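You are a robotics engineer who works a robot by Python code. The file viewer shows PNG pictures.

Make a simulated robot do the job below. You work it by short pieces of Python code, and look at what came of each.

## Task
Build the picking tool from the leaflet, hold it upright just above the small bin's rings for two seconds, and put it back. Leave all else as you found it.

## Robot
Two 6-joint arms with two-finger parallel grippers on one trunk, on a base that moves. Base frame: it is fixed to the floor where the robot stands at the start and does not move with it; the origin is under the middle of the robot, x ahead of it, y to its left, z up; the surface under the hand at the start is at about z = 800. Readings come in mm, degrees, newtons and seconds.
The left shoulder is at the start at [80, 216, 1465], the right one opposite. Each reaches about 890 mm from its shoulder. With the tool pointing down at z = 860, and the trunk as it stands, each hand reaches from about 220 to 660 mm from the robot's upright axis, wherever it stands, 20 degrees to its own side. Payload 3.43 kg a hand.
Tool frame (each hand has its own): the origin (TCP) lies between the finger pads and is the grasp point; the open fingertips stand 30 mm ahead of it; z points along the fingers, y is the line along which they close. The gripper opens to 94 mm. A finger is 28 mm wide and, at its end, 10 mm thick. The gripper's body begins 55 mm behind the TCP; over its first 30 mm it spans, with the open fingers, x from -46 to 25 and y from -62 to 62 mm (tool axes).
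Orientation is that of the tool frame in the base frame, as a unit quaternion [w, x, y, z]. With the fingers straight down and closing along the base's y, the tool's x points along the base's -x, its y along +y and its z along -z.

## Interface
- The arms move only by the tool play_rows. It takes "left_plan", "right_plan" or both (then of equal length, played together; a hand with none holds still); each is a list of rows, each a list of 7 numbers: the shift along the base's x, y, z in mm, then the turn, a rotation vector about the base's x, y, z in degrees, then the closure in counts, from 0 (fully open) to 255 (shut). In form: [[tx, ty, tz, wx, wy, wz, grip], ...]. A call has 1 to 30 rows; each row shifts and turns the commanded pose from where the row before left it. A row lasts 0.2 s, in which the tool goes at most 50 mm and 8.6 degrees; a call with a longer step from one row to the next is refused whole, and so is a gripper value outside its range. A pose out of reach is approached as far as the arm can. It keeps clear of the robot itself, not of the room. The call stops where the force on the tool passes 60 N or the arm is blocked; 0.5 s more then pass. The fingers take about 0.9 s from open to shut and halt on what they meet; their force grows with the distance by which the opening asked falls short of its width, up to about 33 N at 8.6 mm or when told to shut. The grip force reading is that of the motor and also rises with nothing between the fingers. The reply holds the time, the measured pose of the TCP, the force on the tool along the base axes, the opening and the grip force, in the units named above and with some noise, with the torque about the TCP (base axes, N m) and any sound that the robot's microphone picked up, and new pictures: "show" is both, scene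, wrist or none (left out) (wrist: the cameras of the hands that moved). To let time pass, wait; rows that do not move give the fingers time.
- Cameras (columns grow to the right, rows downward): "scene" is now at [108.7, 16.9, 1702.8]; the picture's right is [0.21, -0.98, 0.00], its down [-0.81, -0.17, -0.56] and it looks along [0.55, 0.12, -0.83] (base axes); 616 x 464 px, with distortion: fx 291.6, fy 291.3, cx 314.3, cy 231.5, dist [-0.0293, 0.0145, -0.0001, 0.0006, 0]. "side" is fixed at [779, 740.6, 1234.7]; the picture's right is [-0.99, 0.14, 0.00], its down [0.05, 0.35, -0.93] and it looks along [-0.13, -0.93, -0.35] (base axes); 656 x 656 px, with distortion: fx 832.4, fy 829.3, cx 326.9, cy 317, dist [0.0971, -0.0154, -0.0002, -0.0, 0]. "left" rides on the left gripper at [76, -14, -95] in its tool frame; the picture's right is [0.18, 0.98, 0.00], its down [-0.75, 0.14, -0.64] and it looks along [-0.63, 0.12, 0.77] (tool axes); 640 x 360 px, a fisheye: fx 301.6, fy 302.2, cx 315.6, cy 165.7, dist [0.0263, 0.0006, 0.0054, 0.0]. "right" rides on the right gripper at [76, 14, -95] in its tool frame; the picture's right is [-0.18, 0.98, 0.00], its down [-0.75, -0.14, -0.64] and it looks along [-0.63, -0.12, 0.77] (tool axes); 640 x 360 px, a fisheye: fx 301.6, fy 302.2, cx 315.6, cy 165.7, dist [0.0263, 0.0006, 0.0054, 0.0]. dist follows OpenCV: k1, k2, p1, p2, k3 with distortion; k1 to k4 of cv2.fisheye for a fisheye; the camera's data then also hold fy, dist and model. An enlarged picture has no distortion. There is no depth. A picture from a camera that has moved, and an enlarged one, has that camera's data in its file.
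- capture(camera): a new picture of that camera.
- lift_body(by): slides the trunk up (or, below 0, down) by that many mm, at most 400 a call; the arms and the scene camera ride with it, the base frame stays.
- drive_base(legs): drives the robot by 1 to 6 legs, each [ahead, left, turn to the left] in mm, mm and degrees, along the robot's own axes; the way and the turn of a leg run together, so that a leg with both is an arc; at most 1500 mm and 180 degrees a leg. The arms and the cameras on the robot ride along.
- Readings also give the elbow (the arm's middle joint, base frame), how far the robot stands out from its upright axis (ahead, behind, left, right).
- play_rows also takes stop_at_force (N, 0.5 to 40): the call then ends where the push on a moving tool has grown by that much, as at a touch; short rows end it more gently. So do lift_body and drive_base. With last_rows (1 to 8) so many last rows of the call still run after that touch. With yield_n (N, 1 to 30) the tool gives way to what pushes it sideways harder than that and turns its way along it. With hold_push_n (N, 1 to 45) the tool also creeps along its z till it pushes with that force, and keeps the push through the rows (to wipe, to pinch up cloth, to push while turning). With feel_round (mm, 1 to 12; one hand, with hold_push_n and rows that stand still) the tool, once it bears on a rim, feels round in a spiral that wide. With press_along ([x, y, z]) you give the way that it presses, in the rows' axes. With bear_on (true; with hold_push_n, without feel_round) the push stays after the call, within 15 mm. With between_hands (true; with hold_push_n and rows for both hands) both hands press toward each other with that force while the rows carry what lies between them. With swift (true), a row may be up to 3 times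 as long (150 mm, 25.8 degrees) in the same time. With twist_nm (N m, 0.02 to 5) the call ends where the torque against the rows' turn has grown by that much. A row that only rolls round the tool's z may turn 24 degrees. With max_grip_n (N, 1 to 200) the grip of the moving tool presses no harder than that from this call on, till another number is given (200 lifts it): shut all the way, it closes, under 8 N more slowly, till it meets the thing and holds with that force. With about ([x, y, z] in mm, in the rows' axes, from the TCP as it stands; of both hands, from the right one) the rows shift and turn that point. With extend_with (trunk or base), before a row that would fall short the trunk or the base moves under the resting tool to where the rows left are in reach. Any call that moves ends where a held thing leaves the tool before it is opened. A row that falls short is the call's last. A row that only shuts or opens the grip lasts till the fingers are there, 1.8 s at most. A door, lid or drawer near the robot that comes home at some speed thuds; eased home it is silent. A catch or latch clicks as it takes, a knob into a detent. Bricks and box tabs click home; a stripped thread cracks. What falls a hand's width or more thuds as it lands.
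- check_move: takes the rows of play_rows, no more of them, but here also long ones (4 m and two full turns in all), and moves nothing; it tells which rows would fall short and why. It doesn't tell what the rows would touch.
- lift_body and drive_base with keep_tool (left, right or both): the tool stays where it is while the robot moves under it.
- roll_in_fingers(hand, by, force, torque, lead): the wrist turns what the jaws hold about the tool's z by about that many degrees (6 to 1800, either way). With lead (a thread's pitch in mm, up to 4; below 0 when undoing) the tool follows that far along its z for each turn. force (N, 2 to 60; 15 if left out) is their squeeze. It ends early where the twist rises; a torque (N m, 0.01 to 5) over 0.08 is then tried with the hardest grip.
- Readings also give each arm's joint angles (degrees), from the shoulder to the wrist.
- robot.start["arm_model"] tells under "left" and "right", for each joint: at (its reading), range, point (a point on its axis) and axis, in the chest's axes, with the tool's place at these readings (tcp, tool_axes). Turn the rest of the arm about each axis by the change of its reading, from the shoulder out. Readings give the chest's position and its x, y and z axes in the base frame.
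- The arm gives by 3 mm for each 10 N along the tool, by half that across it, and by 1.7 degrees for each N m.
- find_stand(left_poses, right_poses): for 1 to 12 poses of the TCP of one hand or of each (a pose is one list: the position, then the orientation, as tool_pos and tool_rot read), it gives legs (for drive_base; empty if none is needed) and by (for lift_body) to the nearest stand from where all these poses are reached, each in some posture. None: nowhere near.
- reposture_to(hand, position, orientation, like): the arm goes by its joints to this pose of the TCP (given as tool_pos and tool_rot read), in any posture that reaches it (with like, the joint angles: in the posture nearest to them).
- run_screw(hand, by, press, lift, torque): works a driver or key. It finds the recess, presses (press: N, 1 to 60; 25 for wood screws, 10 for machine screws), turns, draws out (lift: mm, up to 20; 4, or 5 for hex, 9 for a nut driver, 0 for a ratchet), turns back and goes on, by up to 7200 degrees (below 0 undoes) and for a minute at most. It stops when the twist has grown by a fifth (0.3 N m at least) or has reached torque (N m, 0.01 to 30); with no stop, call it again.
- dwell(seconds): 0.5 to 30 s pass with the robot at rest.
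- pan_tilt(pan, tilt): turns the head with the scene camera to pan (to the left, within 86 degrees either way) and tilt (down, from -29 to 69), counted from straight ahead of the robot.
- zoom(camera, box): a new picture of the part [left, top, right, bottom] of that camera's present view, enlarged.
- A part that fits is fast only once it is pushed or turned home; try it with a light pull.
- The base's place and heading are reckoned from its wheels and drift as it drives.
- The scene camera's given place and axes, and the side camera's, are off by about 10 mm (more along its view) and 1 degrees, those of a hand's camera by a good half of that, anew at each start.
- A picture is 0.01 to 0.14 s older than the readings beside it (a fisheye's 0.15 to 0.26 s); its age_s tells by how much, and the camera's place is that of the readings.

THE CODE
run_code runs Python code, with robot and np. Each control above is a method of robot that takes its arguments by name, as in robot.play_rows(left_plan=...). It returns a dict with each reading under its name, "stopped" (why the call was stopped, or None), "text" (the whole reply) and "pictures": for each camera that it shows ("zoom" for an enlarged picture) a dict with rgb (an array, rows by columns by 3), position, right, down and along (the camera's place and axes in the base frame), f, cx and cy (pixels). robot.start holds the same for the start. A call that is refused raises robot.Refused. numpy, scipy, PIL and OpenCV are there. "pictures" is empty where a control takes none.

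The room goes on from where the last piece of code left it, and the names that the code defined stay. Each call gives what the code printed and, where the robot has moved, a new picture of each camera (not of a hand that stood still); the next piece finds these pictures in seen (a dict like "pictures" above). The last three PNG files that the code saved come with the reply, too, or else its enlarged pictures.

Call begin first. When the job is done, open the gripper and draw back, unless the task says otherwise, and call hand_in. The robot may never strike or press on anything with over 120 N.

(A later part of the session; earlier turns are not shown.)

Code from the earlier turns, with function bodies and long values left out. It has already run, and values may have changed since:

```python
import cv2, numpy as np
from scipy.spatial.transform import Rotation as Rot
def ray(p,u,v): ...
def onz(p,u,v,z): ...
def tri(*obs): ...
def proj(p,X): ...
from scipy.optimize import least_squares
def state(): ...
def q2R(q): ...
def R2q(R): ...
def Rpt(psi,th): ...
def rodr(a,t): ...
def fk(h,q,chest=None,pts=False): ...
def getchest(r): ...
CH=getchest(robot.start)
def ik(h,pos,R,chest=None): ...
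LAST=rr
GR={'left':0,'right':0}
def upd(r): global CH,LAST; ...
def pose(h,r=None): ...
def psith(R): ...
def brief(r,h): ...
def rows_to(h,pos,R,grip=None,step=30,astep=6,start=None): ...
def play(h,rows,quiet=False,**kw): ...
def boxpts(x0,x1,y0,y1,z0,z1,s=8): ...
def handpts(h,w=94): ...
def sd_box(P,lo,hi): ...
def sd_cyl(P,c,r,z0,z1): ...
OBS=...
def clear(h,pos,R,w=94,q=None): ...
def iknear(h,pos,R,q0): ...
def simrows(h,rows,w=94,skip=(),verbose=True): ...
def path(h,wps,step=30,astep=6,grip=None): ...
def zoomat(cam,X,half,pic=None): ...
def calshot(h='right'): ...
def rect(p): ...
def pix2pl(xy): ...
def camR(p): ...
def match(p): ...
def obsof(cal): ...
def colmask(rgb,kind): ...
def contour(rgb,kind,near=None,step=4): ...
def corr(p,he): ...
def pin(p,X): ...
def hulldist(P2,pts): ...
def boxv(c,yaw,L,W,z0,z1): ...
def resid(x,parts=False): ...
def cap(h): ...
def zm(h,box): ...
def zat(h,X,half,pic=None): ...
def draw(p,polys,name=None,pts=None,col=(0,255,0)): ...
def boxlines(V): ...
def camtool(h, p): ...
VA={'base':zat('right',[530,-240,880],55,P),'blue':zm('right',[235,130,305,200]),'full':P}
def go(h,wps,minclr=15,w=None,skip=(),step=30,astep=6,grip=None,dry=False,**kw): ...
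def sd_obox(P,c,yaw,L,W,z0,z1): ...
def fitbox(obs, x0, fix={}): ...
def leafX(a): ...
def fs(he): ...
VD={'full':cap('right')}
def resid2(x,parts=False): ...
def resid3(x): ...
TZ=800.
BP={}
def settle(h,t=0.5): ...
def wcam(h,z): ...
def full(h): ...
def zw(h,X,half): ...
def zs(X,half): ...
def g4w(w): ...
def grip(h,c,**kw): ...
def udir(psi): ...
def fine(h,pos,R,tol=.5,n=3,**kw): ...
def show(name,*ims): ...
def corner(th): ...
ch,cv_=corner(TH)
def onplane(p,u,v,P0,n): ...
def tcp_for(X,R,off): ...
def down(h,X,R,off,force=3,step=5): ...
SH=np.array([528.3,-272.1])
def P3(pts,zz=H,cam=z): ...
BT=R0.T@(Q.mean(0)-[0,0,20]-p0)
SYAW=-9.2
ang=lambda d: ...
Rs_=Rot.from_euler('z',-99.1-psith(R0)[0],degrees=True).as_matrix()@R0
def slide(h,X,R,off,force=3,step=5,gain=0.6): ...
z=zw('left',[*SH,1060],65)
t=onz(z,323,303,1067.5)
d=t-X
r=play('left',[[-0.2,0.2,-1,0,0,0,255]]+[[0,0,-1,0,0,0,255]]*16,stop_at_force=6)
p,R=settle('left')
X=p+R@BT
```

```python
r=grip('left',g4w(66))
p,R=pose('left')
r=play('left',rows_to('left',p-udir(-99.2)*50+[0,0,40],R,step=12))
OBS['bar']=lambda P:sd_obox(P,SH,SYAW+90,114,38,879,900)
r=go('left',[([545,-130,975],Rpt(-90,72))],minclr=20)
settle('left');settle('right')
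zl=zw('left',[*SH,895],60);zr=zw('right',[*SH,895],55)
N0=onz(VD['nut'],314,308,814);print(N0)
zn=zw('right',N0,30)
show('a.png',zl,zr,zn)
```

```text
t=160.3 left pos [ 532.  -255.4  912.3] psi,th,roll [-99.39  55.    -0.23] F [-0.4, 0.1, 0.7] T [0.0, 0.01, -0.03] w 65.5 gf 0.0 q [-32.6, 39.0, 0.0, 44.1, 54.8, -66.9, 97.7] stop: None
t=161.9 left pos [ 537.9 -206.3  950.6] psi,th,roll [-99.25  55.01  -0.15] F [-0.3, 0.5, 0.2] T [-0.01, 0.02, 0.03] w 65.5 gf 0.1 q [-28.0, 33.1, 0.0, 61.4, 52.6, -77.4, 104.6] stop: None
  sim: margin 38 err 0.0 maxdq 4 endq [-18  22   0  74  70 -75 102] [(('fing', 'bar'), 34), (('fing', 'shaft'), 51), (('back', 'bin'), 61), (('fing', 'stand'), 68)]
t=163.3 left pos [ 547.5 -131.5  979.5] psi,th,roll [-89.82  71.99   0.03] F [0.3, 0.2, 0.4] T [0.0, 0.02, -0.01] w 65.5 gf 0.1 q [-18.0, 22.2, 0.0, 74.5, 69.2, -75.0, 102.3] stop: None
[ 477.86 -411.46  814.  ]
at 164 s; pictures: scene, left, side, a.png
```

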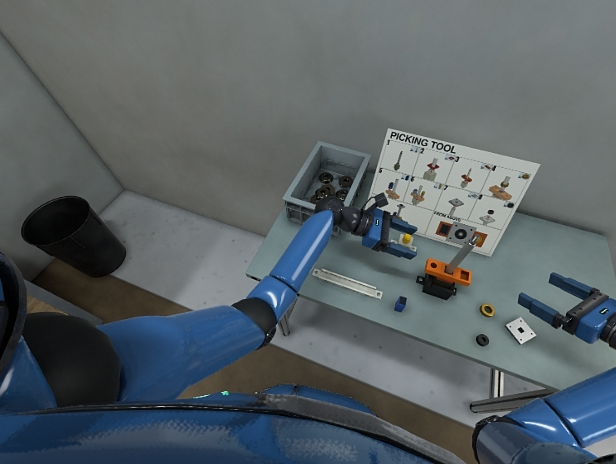

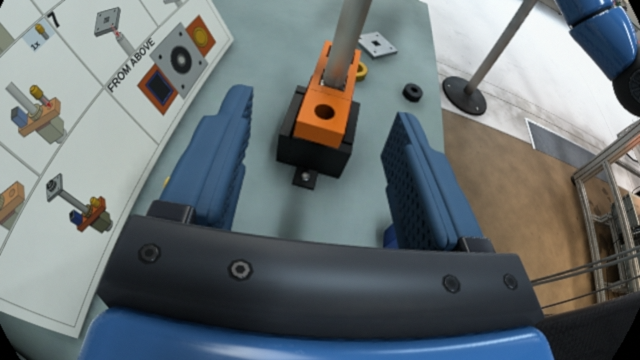

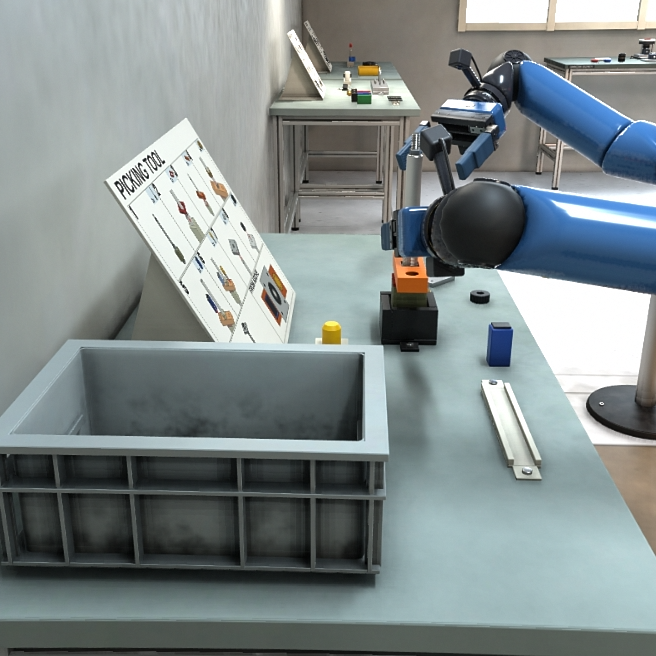

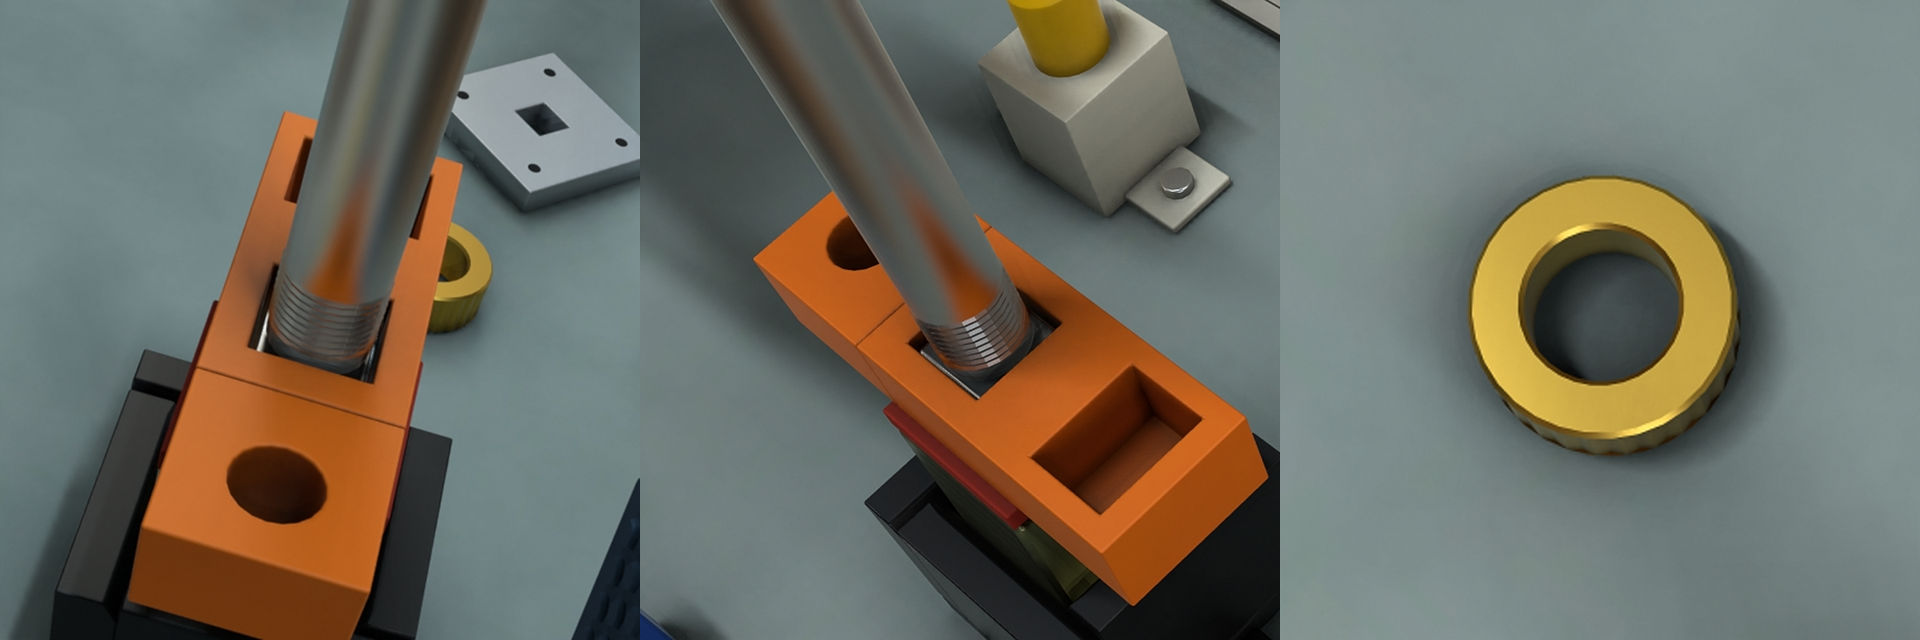

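```python
t,e=tri((VA['base'],90,435),(zn,1602-1280,304));print(t,e)
NH=t[2]
print('dia',np.linalg.norm(onz(zn,1470-1280,304,NH)-onz(zn,1736-1280,304,NH)),'bore',np.linalg.norm(onz(zn,1523-1280,304,NH)-onz(zn,1681-1280,304,NH)))
print('black nut',onz(VD['bnut'],316,317,813),'plate',onz(zl,542,119,808))
print('bar corners',tri((zl,141,524),(zr,753-640,259)),tri((zl,462,163),(zr,1103-640,553)),tri((zl,285,112),(zr,1246-640,417)))
c0,C0=CH
for dz in(0,50,100):
  ch_=(c0+[0,0,dz],C0)
  for th in(50,55,70):
    a,b=corner(th);out=[]
    for psi in range(0,125,10):
        s=ik('right',np.r_[SH,903+b]-udir(psi)*a,Rpt(psi,th),ch_)
        s=[m for q,m in s if abs(q[4])<100]
        out.append(round(s[0]) if s else None)
    print(dz,th,out)
```

```text
[ 479.54 -409.51  811.25] [0.34 0.34]
dia 35.560803675877246 bore 21.12437031471661
black nut [ 390.23 -389.48  813.  ] plate [ 439.62 -493.34  808.  ]
bar corners (array([ 538.94, -212.49,  900.49]), array([18.22, 18.22])) (array([ 501.05, -326.19,  900.76]), array([0.39, 0.39])) (array([ 537.94, -331.99,  900.57]), array([0.47, 0.47]))
0 50 [5, 21, 32, 36, 30, 22, 16, 9, 4, -1, -6, -9, -11]
0 55 [7, 25, 33, 37, 32, 24, 17, 10, 4, -1, -6, -9, -10]
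0 70 [22, 36, 39, 43, 37, 27, 19, 11, 4, -1, -5, None, None]
50 50 [7, 25, 40, 44, 36, 28, 21, 15, 9, 5, 1, -1, -1]
50 55 [10, 31, 42, 45, 38, 29, 22, 15, 9, 5, 1, 0, None]
50 70 [34, 46, 49, 52, 41, 31, 22, 15, 9, 5, None, None, None]
100 50 [9, 30, 46, 51, 42, 34, 27, 21, 16, 12, 10, 12, None]
100 55 [14, 37, 51, 53, 43, 35, 27, 21, 16, 12, 12, None, None]
100 70 [50, 53, 56, 55, 44, 34, 26, 19, 16, None, None, None, None]
at 164 s; pictures: none, as the robot has not moved
```

```python
OBS['bnut']=lambda P:sd_cyl(P,np.array([390,-389.5]),16,TZ,815)
OBS['plate']=lambda P:sd_cyl(P,np.array([440,-493]),42,TZ,809)
r=upd(robot.lift_body(by=90));brief(r,'left');brief(r,'right')
NC=np.array([479,-410.]);psi=30;Rn=Rpt(psi,55)
PN=np.r_[NC,TZ+cv_+1.5]-udir(psi)*(ch-0.5)
grip('right',g4w(58))
r=go('right',[(PN+[0,0,40],Rn)],minclr=15)
if r:
    p,R=settle('right');z=zw('right',[*NC,810],60)
    show('a.png',draw(z,[],pts=[[*NC,812]]))
```

```text
t=166.0 left pos [ 547.6 -130.9 1068.2] psi,th,roll [-89.77  71.83  -0.04] F [0.0, 0.5, 0.2] T [-0.05, -0.02, 0.01] w 65.5 gf 0.0 q [-18.0, 22.2, 0.0, 74.3, 69.2, -75.0, 102.2] stop: None
t=166.0 right pos [ 450.2 -441.4 1099.5] psi,th,roll [40.09 61.95 -0.22] F [-0.5, 0.4, -0.3] T [0.01, -0.01, 0.03] w 94.0 gf 0.0 q [56.0, 11.2, 0.0, 101.7, 65.7, -105.9, 108.1] stop: None
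t=167.0 right pos [ 449.8 -441.2 1099.8] psi,th,roll [40.2  61.83 -0.2 ] F [-0.4, 0.1, -0.2] T [0.04, 0.02, 0.0] w 58.1 gf 0.1 q [56.0, 11.2, 0.0, 101.8, 65.7, -105.9, 108.2] stop: None
  sim: margin 12 err 0.0 maxdq 6 endq [ 50   6   0  70  57 -74  84] [(('fing', 'table'), 42), (('fing', 'plate'), 47), (('body', 'bnut'), 49), (('fing', 'bar'), 52)]
t=169.1 right pos [ 462.8 -418.2  872.8] psi,th,roll [29.92 55.13  0.06] F [0.5, -0.1, 0.0] T [-0.03, -0.01, 0.0] w 58.1 gf 0.1 q [50.3, 5.4, 0.0, 71.7, 57.0, -74.8, 84.6] stop: None
at 170 s; pictures: scene, right, left, side, a.png
```

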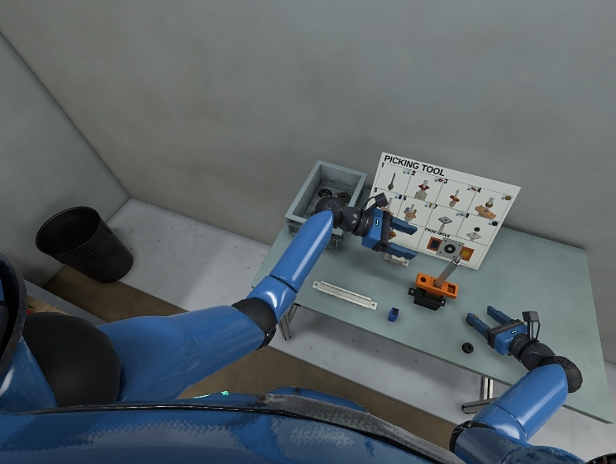

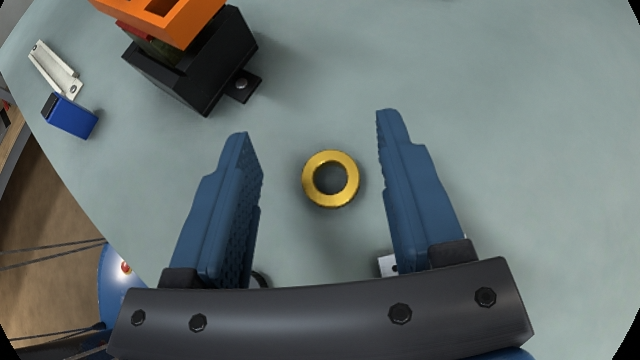

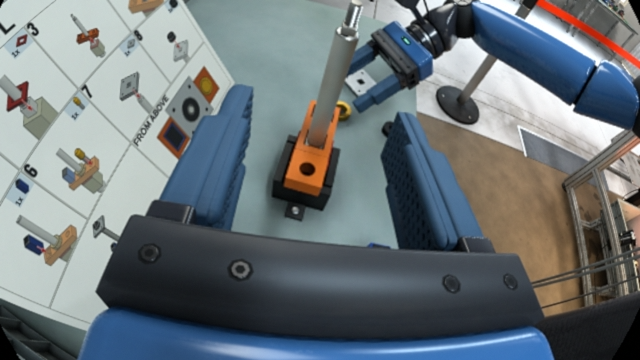

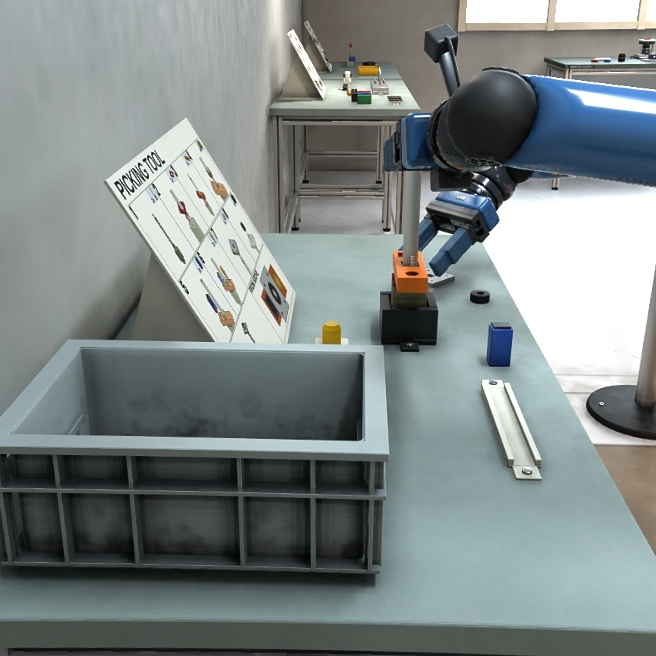

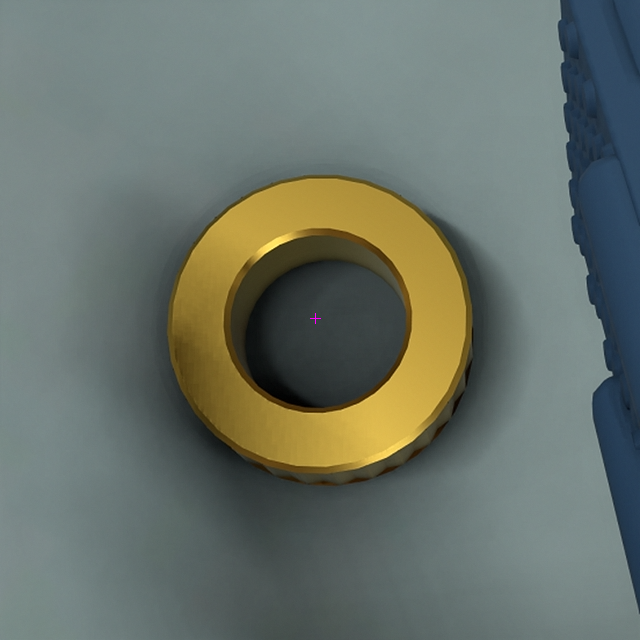

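```python
def cylv(c,r,z0,z1,n=48):
    a=np.linspace(0,2*np.pi,n,endpoint=False)
    return np.array([[c[0]+r*np.cos(t),c[1]+r*np.sin(t),zz] for zz in(z0,z1) for t in a])
def circ(c,r,zz,n=49):
    a=np.linspace(0,2*np.pi,n);return np.stack([c[0]+r*np.cos(a),c[1]+r*np.sin(a),np.full(n,zz)],1)
def fitcyl(obs,x0,fix={}):
    idx=[i for i in range(5) if i not in fix];x0=np.array(x0,float)
    for k,v in fix.items(): x0[k]=v
    def fl(y): x=x0.copy();x[idx]=y;return x
    def f(y):
        x=fl(y);V=cylv(x[:2],*x[2:]);return np.concatenate([(hulldist(pin(p,V),c)+.5)/p['f']*np.linalg.norm(V[0]-p['position']) for p,c in obs])
    s=least_squares(f,x0[idx],loss='soft_l1',f_scale=.5);s=least_squares(f,s.x,loss='cauchy',f_scale=.2)
    return fl(s.x),np.median(np.abs(s.fun))
cn=contour(z['rgb'],'yellow',np.array([320,320]))
ca=contour(VA['base']['rgb'],'yellow',np.array([90,420]))
print(fitcyl([(z,cn)],[*NC,18,800,812],{3:800}),fitcyl([(VA['base'],ca)],[*NC,18,800,812],{3:800}))
NUT,e=fitcyl([(z,cn)],[*NC,18,800,812],{3:800})
NC=NUT[:2];PN=np.r_[NC,TZ+cv_+1.5]-udir(psi)*(ch-0.5)
r=play('right',rows_to('right',PN+[0,0,6],Rn,start=(p,R),step=8),stop_at_force=4)
p,R=settle('right')
r=play('right',rows_to('right',PN,Rn,start=(p,R),step=1.5),stop_at_force=3)
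p,R=settle('right');print(p-PN,psith(R));z=zw('right',[*NC,810],75)
cn=contour(z['rgb'],'yellow',np.array([320,320]));N2,e=fitcyl([(z,cn)],[*NC,18,800,812],{3:800});print(N2,e,R.T@(np.r_[N2[:2],800]-p))
show('a.png',draw(z,[circ(N2,N2[2],800),circ(N2,N2[2],N2[4])]))
```

```text
(array([ 480.64, -408.27,   19.12,  800.  ,  800.82]), np.float64(0.040017040364138196)) (array([ 479.04, -408.51,   17.45,  800.  ,  812.06]), np.float64(0.07693773360585593))
t=171.6 right pos [ 468.9 -418.1  832.7] psi,th,roll [29.92 55.13  0.06] F [0.7, 1.0, -0.2] T [0.0, 0.0, 0.03] w 58.1 gf 0.0 q [49.7, 9.1, 0.0, 59.1, 59.4, -69.7, 77.1] stop: None
t=173.2 right pos [ 466.4 -413.7  830.7] psi,th,roll [30.07 55.14  0.01] F [0.3, 0.1, 0.1] T [0.0, 0.02, -0.04] w 58.1 gf 0.0 q [49.5, 8.6, 0.0, 59.3, 59.5, -69.4, 76.9] stop: None
[-0.04  1.9   0.24] [30.07 55.13 -0.02]
[ 481.39 -407.59   19.45  800.    800.54] 0.04109532528737751 [-15.74   1.48  30.61]
at 174 s; pictures: scene, right, side, a.png
```

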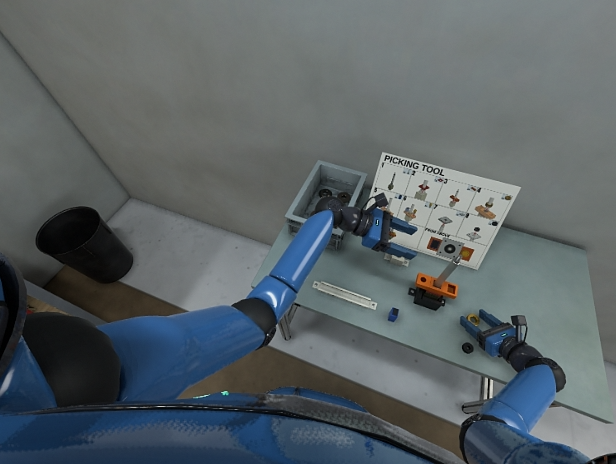

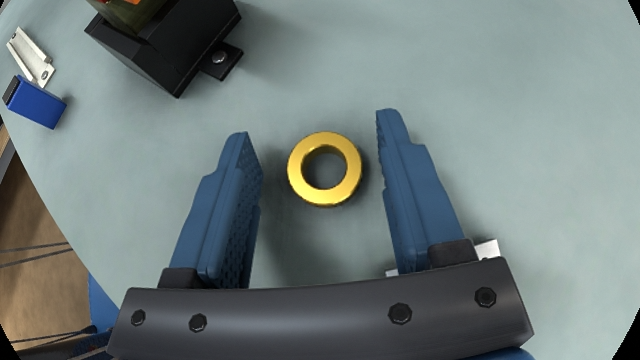

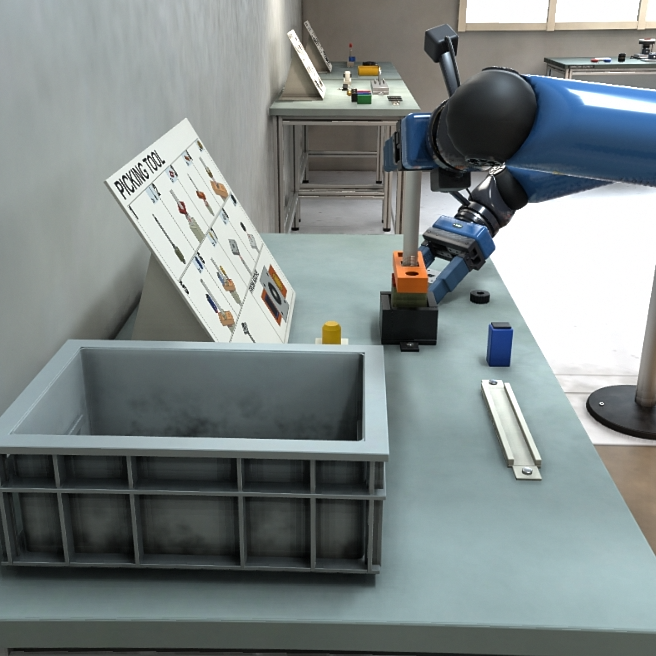

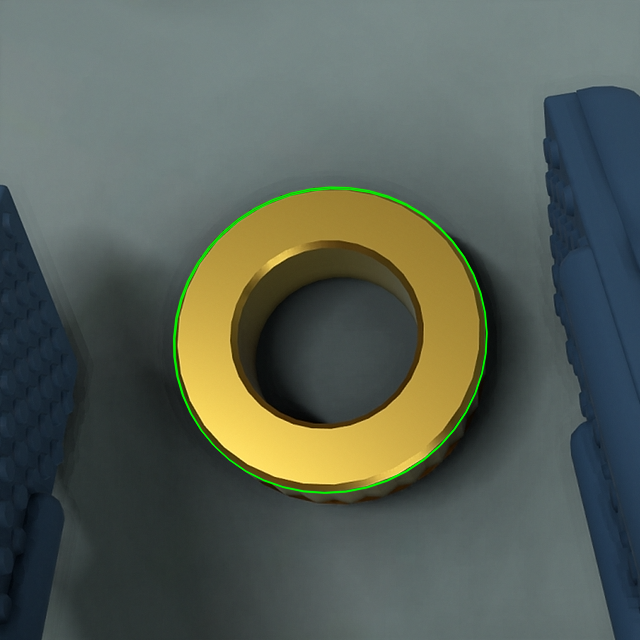

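```python
def fitdisc(z,c,zz,r0=None):
    P=np.array([onz(z,u,v,zz) for u,v in c])[:,:2]
    s=least_squares(lambda x:np.linalg.norm(P-x[:2],axis=1)-x[2],[*P.mean(0),15],loss='cauchy',f_scale=.15)
    return s.x
d=fitdisc(z,cn,812);print(d,fitdisc(z,cn,814))
e=np.r_[d[:2],0]-udir(psi)*(ch-0.5)-p;print(e)
r=play('right',[[float(e[0]),float(e[1]),0,0,0,0,GR['right']]],quiet=True)
r=grip('right',255,max_grip_n=25)
p0,R0=settle('right');z0=zw('right',[*NC,810],75)
r=play('right',[[0,0,2,0,0,0,255]]*2+[[0,0,8,0,0,0,255]]*4)
p,R=settle('right');z=zw('right',p+R@(R0.T@(np.r_[NC,810]-p0)),75)
show('a.png',z0,z)
```

```text
[ 479.15 -410.16   17.86] [ 478.77 -410.6    17.6 ]
[  -1.45   -3.79 -830.42]
t=175.8 right pos [ 466.2 -418.4  830.7] psi,th,roll [30.01 54.9   0.32] F [-0.7, -0.2, 0.4] T [-0.02, -0.01, 0.04] w 34.6 gf 22.8 q [50.0, 8.8, 0.0, 59.2, 59.2, -69.5, 76.5] stop: None
t=178.0 right pos [ 467.1 -418.   868.2] psi,th,roll [29.97 54.78  0.39] F [-0.1, 0.0, -0.1] T [0.0, 0.0, 0.06] w 34.6 gf 22.7 q [49.8, 5.7, 0.0, 70.5, 56.9, -73.7, 83.9] stop: None
at 178 s; pictures: scene, right, side, a.png
```

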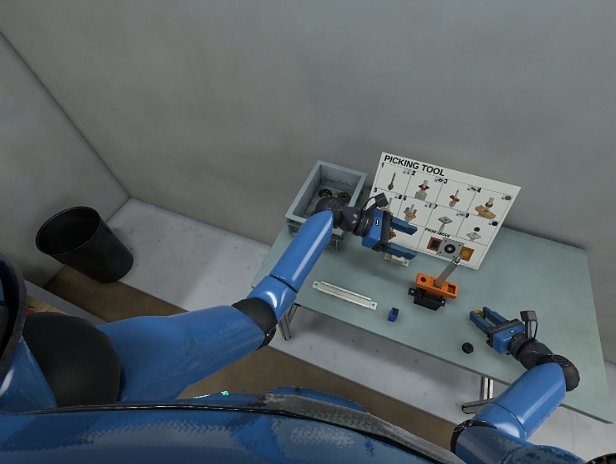

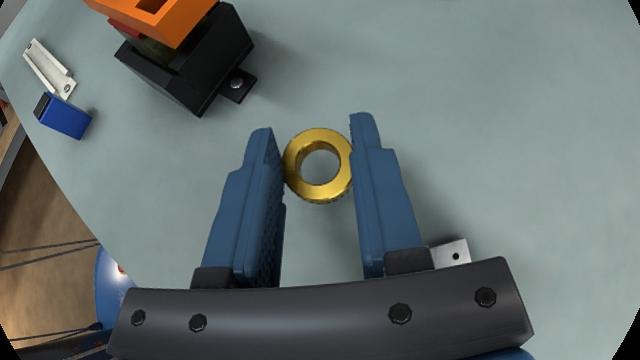

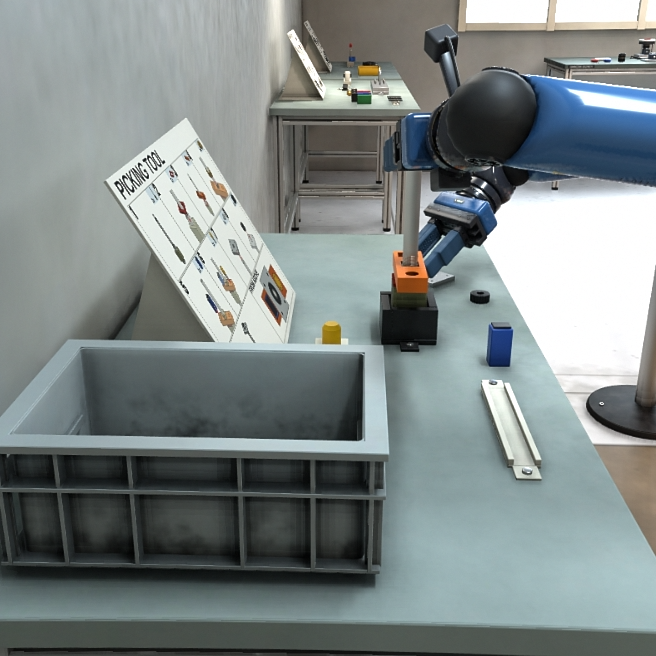

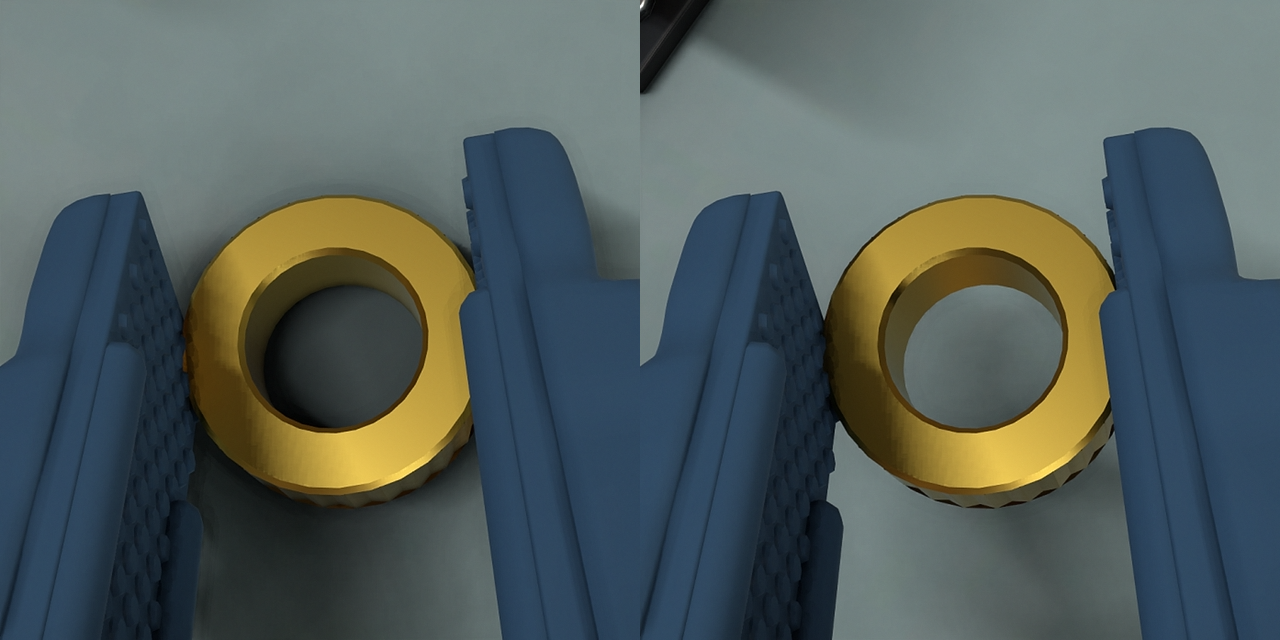

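```python
ring=[(238,340),(430,340),(334,247),(334,433),(266,274),(402,274),(266,406),(402,406)]
d=fitdisc(z0,ring,813);print(d)
NT=R0.T@(np.r_[d[:2],800]-p0);print(NT,psith(R0))
Rn0=R0.copy()
def Rz(a): return Rot.from_euler('z',a,degrees=True).as_matrix()
Rs_=Rz(45-psith(R0)[0])@R0
Pt=tcp_for([*SH,1085],Rs_,NT)
r=go('right',[([470,-400,1000],Rz(5)@R0),([480,-350,Pt[2]+5],Rs_),(Pt,Rs_)],minclr=12,step=22,astep=4)
if r:
    slide('right',[*SH,1075],Rs_,NT,gain=.7)
    z=zw('right',[*SH,1075],60);settle('left');zl=zw('left',[*SH,1060],40)
    show('a.png',draw(z,[np.array([[*SH,1088],[*SH,874]])],pts=[[*SH,1067.5],[*SH,1040],[*SH,896]]),zl)
```

```text
[ 478.94 -410.85   11.02]
[-16.18   0.    29.9 ] [30.09 54.86  0.41]
  sim: margin 10 err 0.0 maxdq 4 endq [ 30   7   0 115  53 -97 123] [(('fing', 'shaft'), 23), (('fing', 'bar'), 51), (('fing', 'table'), 58), (('fing', 'plate'), 64)]
t=182.4 right pos [ 516.3 -280.2 1117.5] psi,th,roll [44.83 54.81  0.08] F [0.3, 0.6, -1.3] T [-0.01, 0.04, 0.0] w 34.6 gf 23.3 q [30.1, 6.3, 0.0, 115.6, 52.6, -96.9, 124.2] stop: None
  part at [ 527.51 -272.42 1073.26] [45.29 54.83  0.16] F [-0.1, -0.5, -1.3] T [-0.01, 0.02, 0.05] w 34.6
at 185 s; pictures: scene, right, side, a.png
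```

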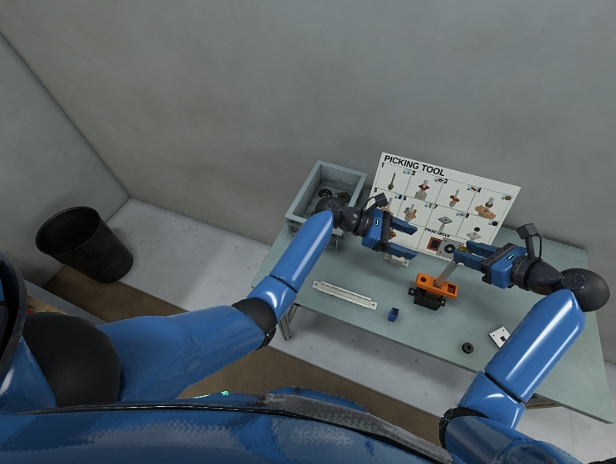

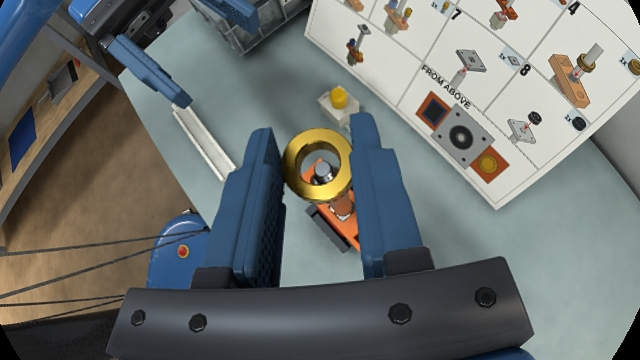

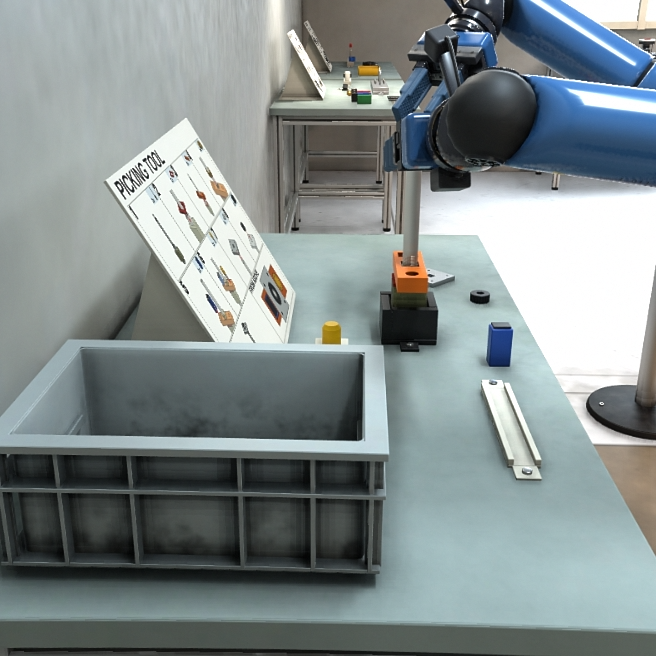

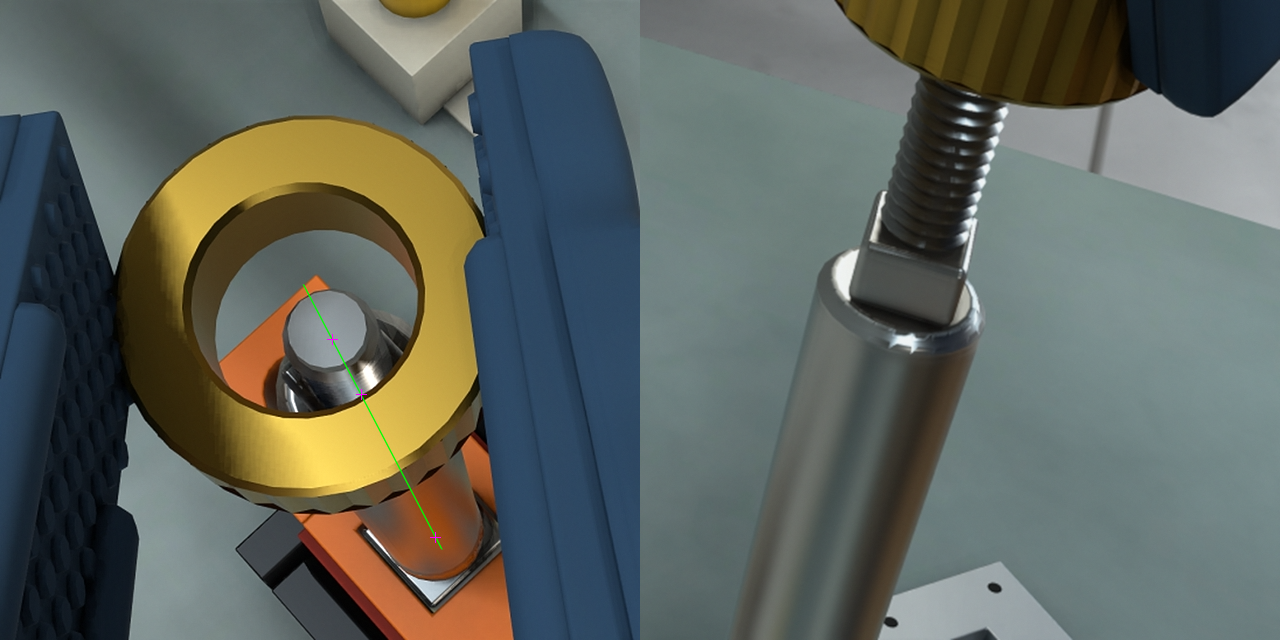

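```python
p,R=BP['right'][:2];t=onz(z,325,328,1067.5);X=p+R@NT;d=t-X;print(t,X,d)
r=play('right',[[float(d[0])/6,float(d[1])/6,-4,0,0,0,255]]*6,stop_at_force=3)
p,R=settle('right');X=p+R@NT;print(X)
z=zw('right',X+[0,0,13],40);settle('left');zl=zw('left',[*SH,1050],40)
show('a.png',draw(z,[circ(X,11,X[2]+13),circ(SH,4.2,1067.5)]),zl)
```

```text
[ 528.78 -270.84 1067.5 ] [ 527.51 -272.42 1073.26] [ 1.27  1.58 -5.76]
t=186.7 right pos [ 518.6 -282.6 1080.6] psi,th,roll [45.35 54.77  0.19] F [0.7, 0.1, -0.7] T [-0.05, -0.03, -0.03] w 34.6 gf 22.7 q [30.0, 4.9, 0.0, 110.3, 52.3, -93.2, 118.6] stop: None
[ 529.71 -272.4  1049.59]
at 188 s; pictures: scene, right, side, a.png
```

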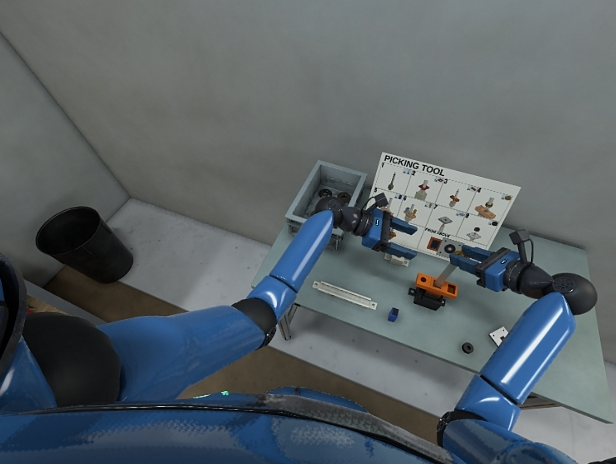

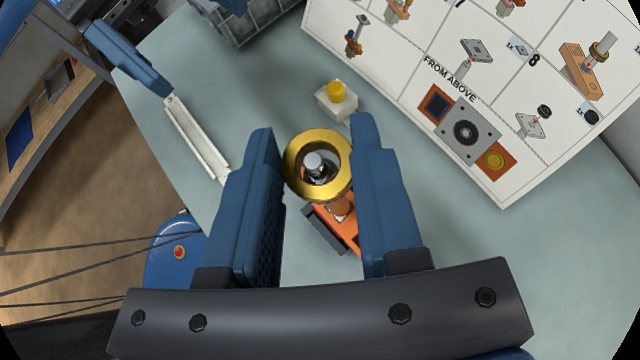

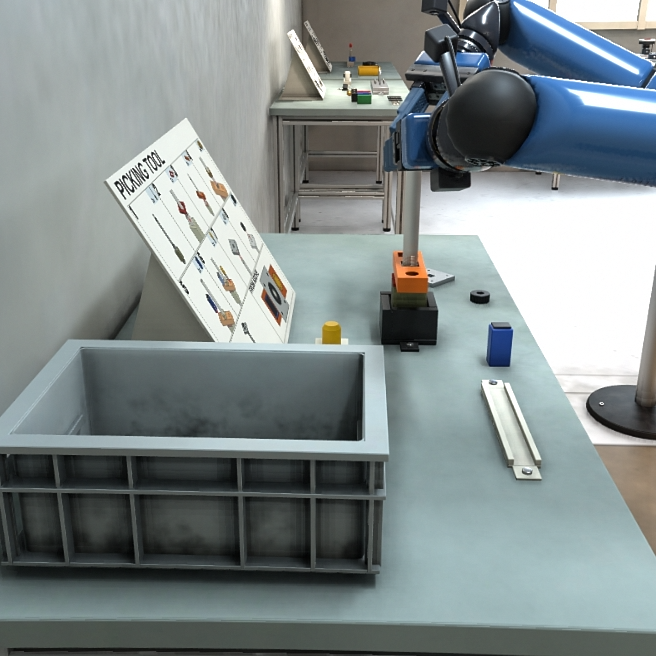

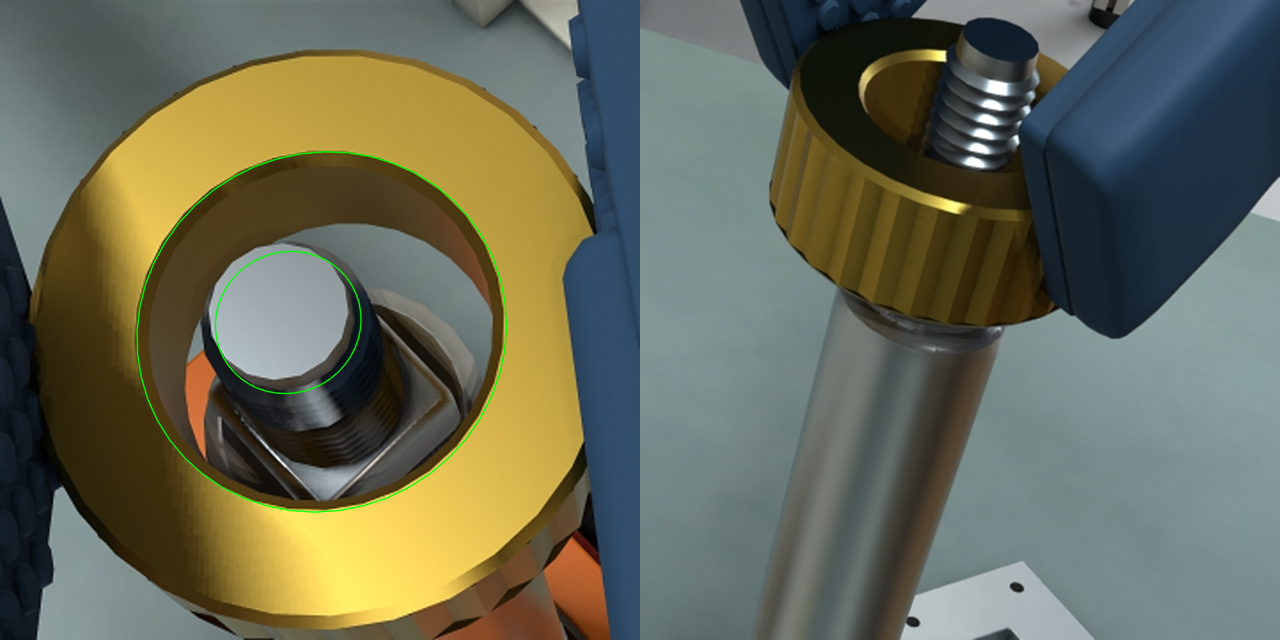

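```python
t=onz(z,280,312,1067.5);d=t-X;print(t,X,d)
r=play('right',[[float(d[0])/3,float(d[1])/3,-2,0,0,0,255]]*3,stop_at_force=3)
p,R=settle('right');X=p+R@NT;print(X)
z=zw('right',X+[0,0,13],40);settle('left');zl=zw('left',[*SH,1050],40)
show('a.png',draw(z,[circ(X,11,X[2]+13),circ(X,4.2,1067.5),circ(X,10,1039.5)]),zl)
```

```text
[ 528.48 -271.4  1067.5 ] [ 529.71 -272.4  1049.59] [-1.24  1.   17.91]
t=188.7 right pos [ 518.4 -283.1 1073.7] psi,th,roll [45.35 54.77  0.19] F [-1.0, 0.5, -0.3] T [-0.03, 0.0, 0.0] w 34.6 gf 22.1 q [30.0, 4.3, 0.0, 109.9, 52.3, -92.6, 117.8] stop: None
[ 529.79 -272.14 1043.55]
at 190 s; pictures: scene, right, side, a.png
```

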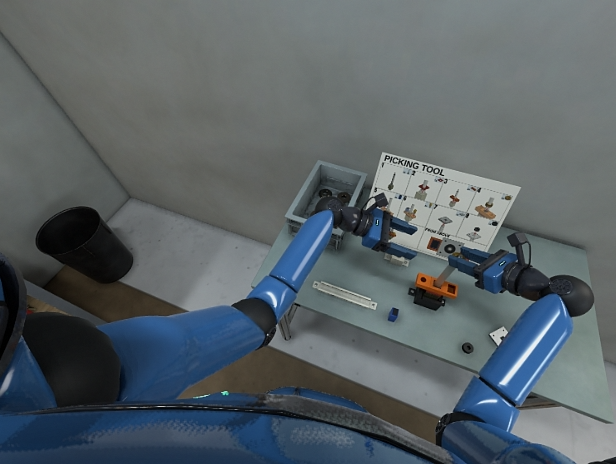

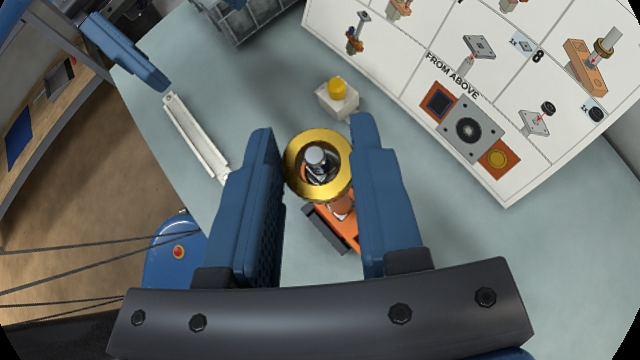

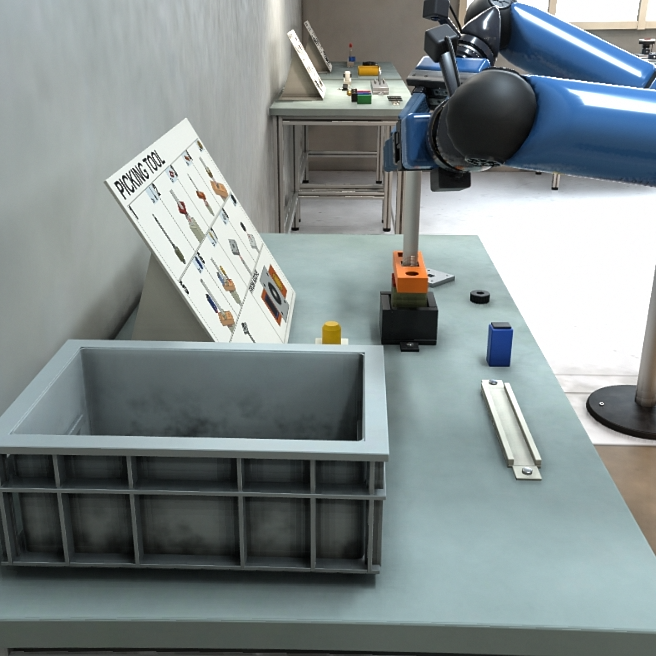

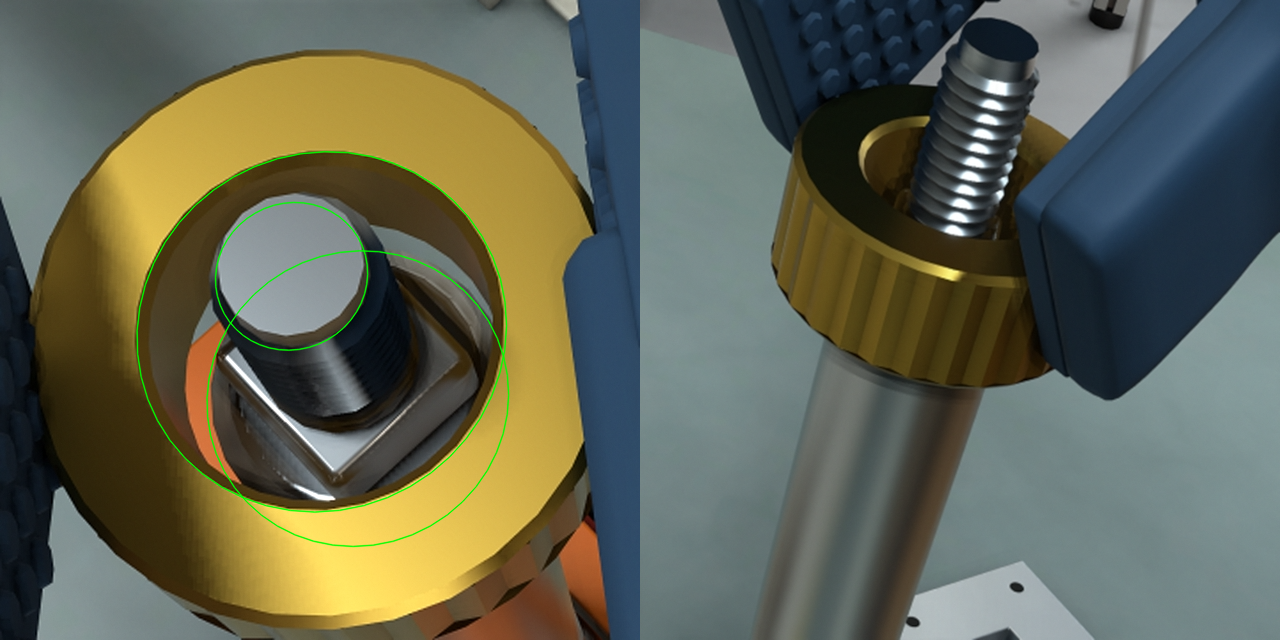

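```python
r=play('right',[[0.2,0.3,-1,0,0,0,255]]+[[0,0,-1.5,0,0,0,255]]*14,stop_at_force=4)
p,R=settle('right');X=p+R@NT;print(X,LAST['right_wrist_force'],LAST['right_ft_torque'])
z=zw('right',X+[0,0,13],50);settle('left');zl=zw('left',[*SH,1040],40)
show('a.png',z,zl)
```

```text
t=193.1 right pos [ 517.2 -281.9 1052.2] psi,th,roll [45.26 54.79  0.14] F [-0.1, -0.7, -1.1] T [-0.02, 0.0, -0.05] w 34.6 gf 22.7 q [30.1, 3.3, 0.0, 106.9, 52.2, -90.2, 114.6] stop: None
[ 528.62 -270.54 1021.19] [-0.6, -0.2, -0.8] [0.0, 0.01, 0.0]
at 194 s; pictures: scene, right, side, a.png
```

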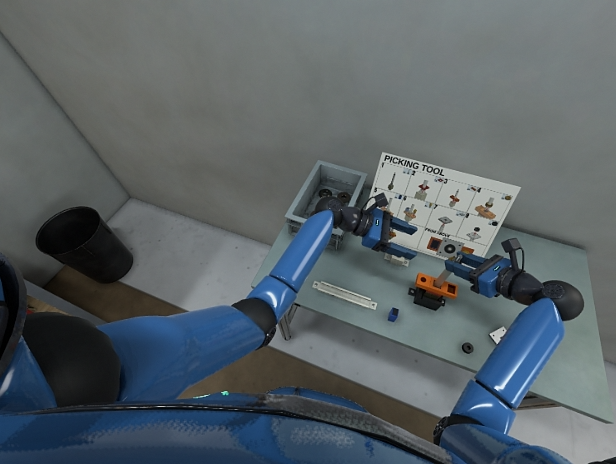

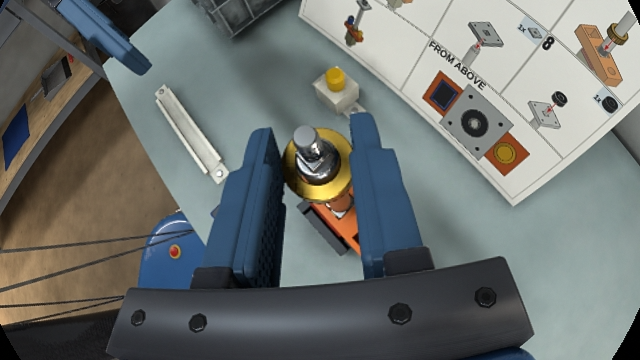

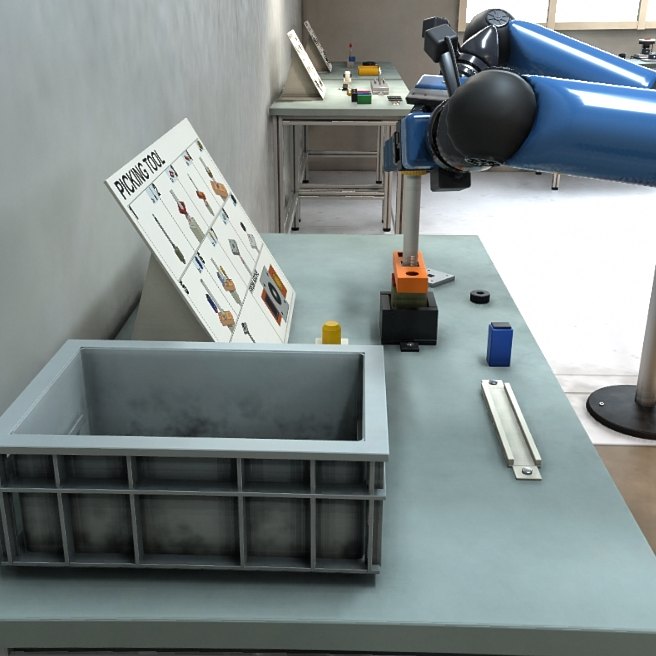

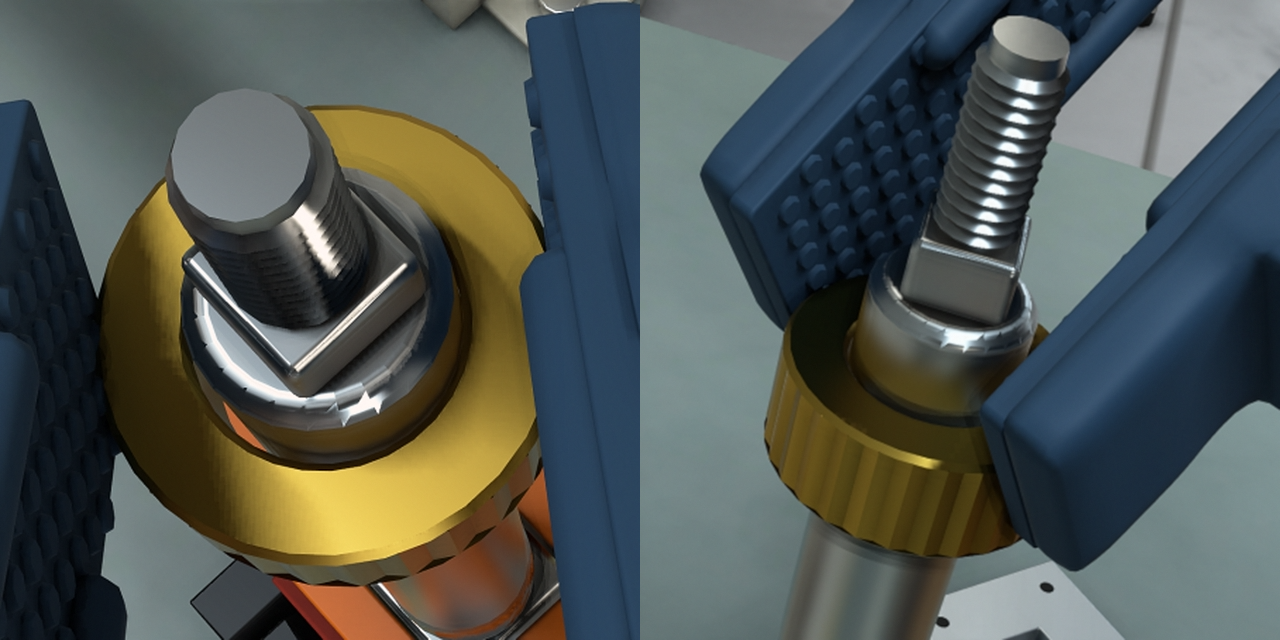

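```python
r=play('right',[[0,0,-4,0,0,0,255]]*24,stop_at_force=5)
p,R=settle('right');X=p+R@NT;print(X,LAST['right_wrist_force'],LAST['right_ft_torque'])
go('left',[([550,-150,930],Rpt(-92,80))],minclr=20)
settle('left');zl=zw('left',[*SH,915],40);z=zw('right',X+[0,0,13],60)
show('a.png',z,zl)
```

```text
t=199.3 right pos [ 518.7 -281.6  956.2] psi,th,roll [45.35 54.77  0.19] F [0.5, -1.1, -1.4] T [-0.05, 0.03, -0.02] w 34.6 gf 22.6 q [29.9, 2.1, 0.0, 91.0, 53.4, -79.7, 101.1] stop: None
[ 529.51 -271.02  925.44] [-0.4, -0.7, -0.2] [0.02, -0.01, 0.01]
  sim: margin 10 err 13.9 maxdq 19 endq [-19  40   0  12  92 -67  54] [(('back', 'bin'), 20), (('fing', 'bar'), 39), (('arm', 'bin'), 42), (('fing', 'pinholder'), 48)]
check: left hand would fall short: row 1 (row 1: the arm is stretched; short by 20.0 mm and 1.0 degrees; the last pose is in reach with the trunk moved by -150.0 mm; with extend_with the robot looks for a place from which the rows are in reach)
NOT MOVED
at 200 s; pictures: scene, right, side, a.png
```

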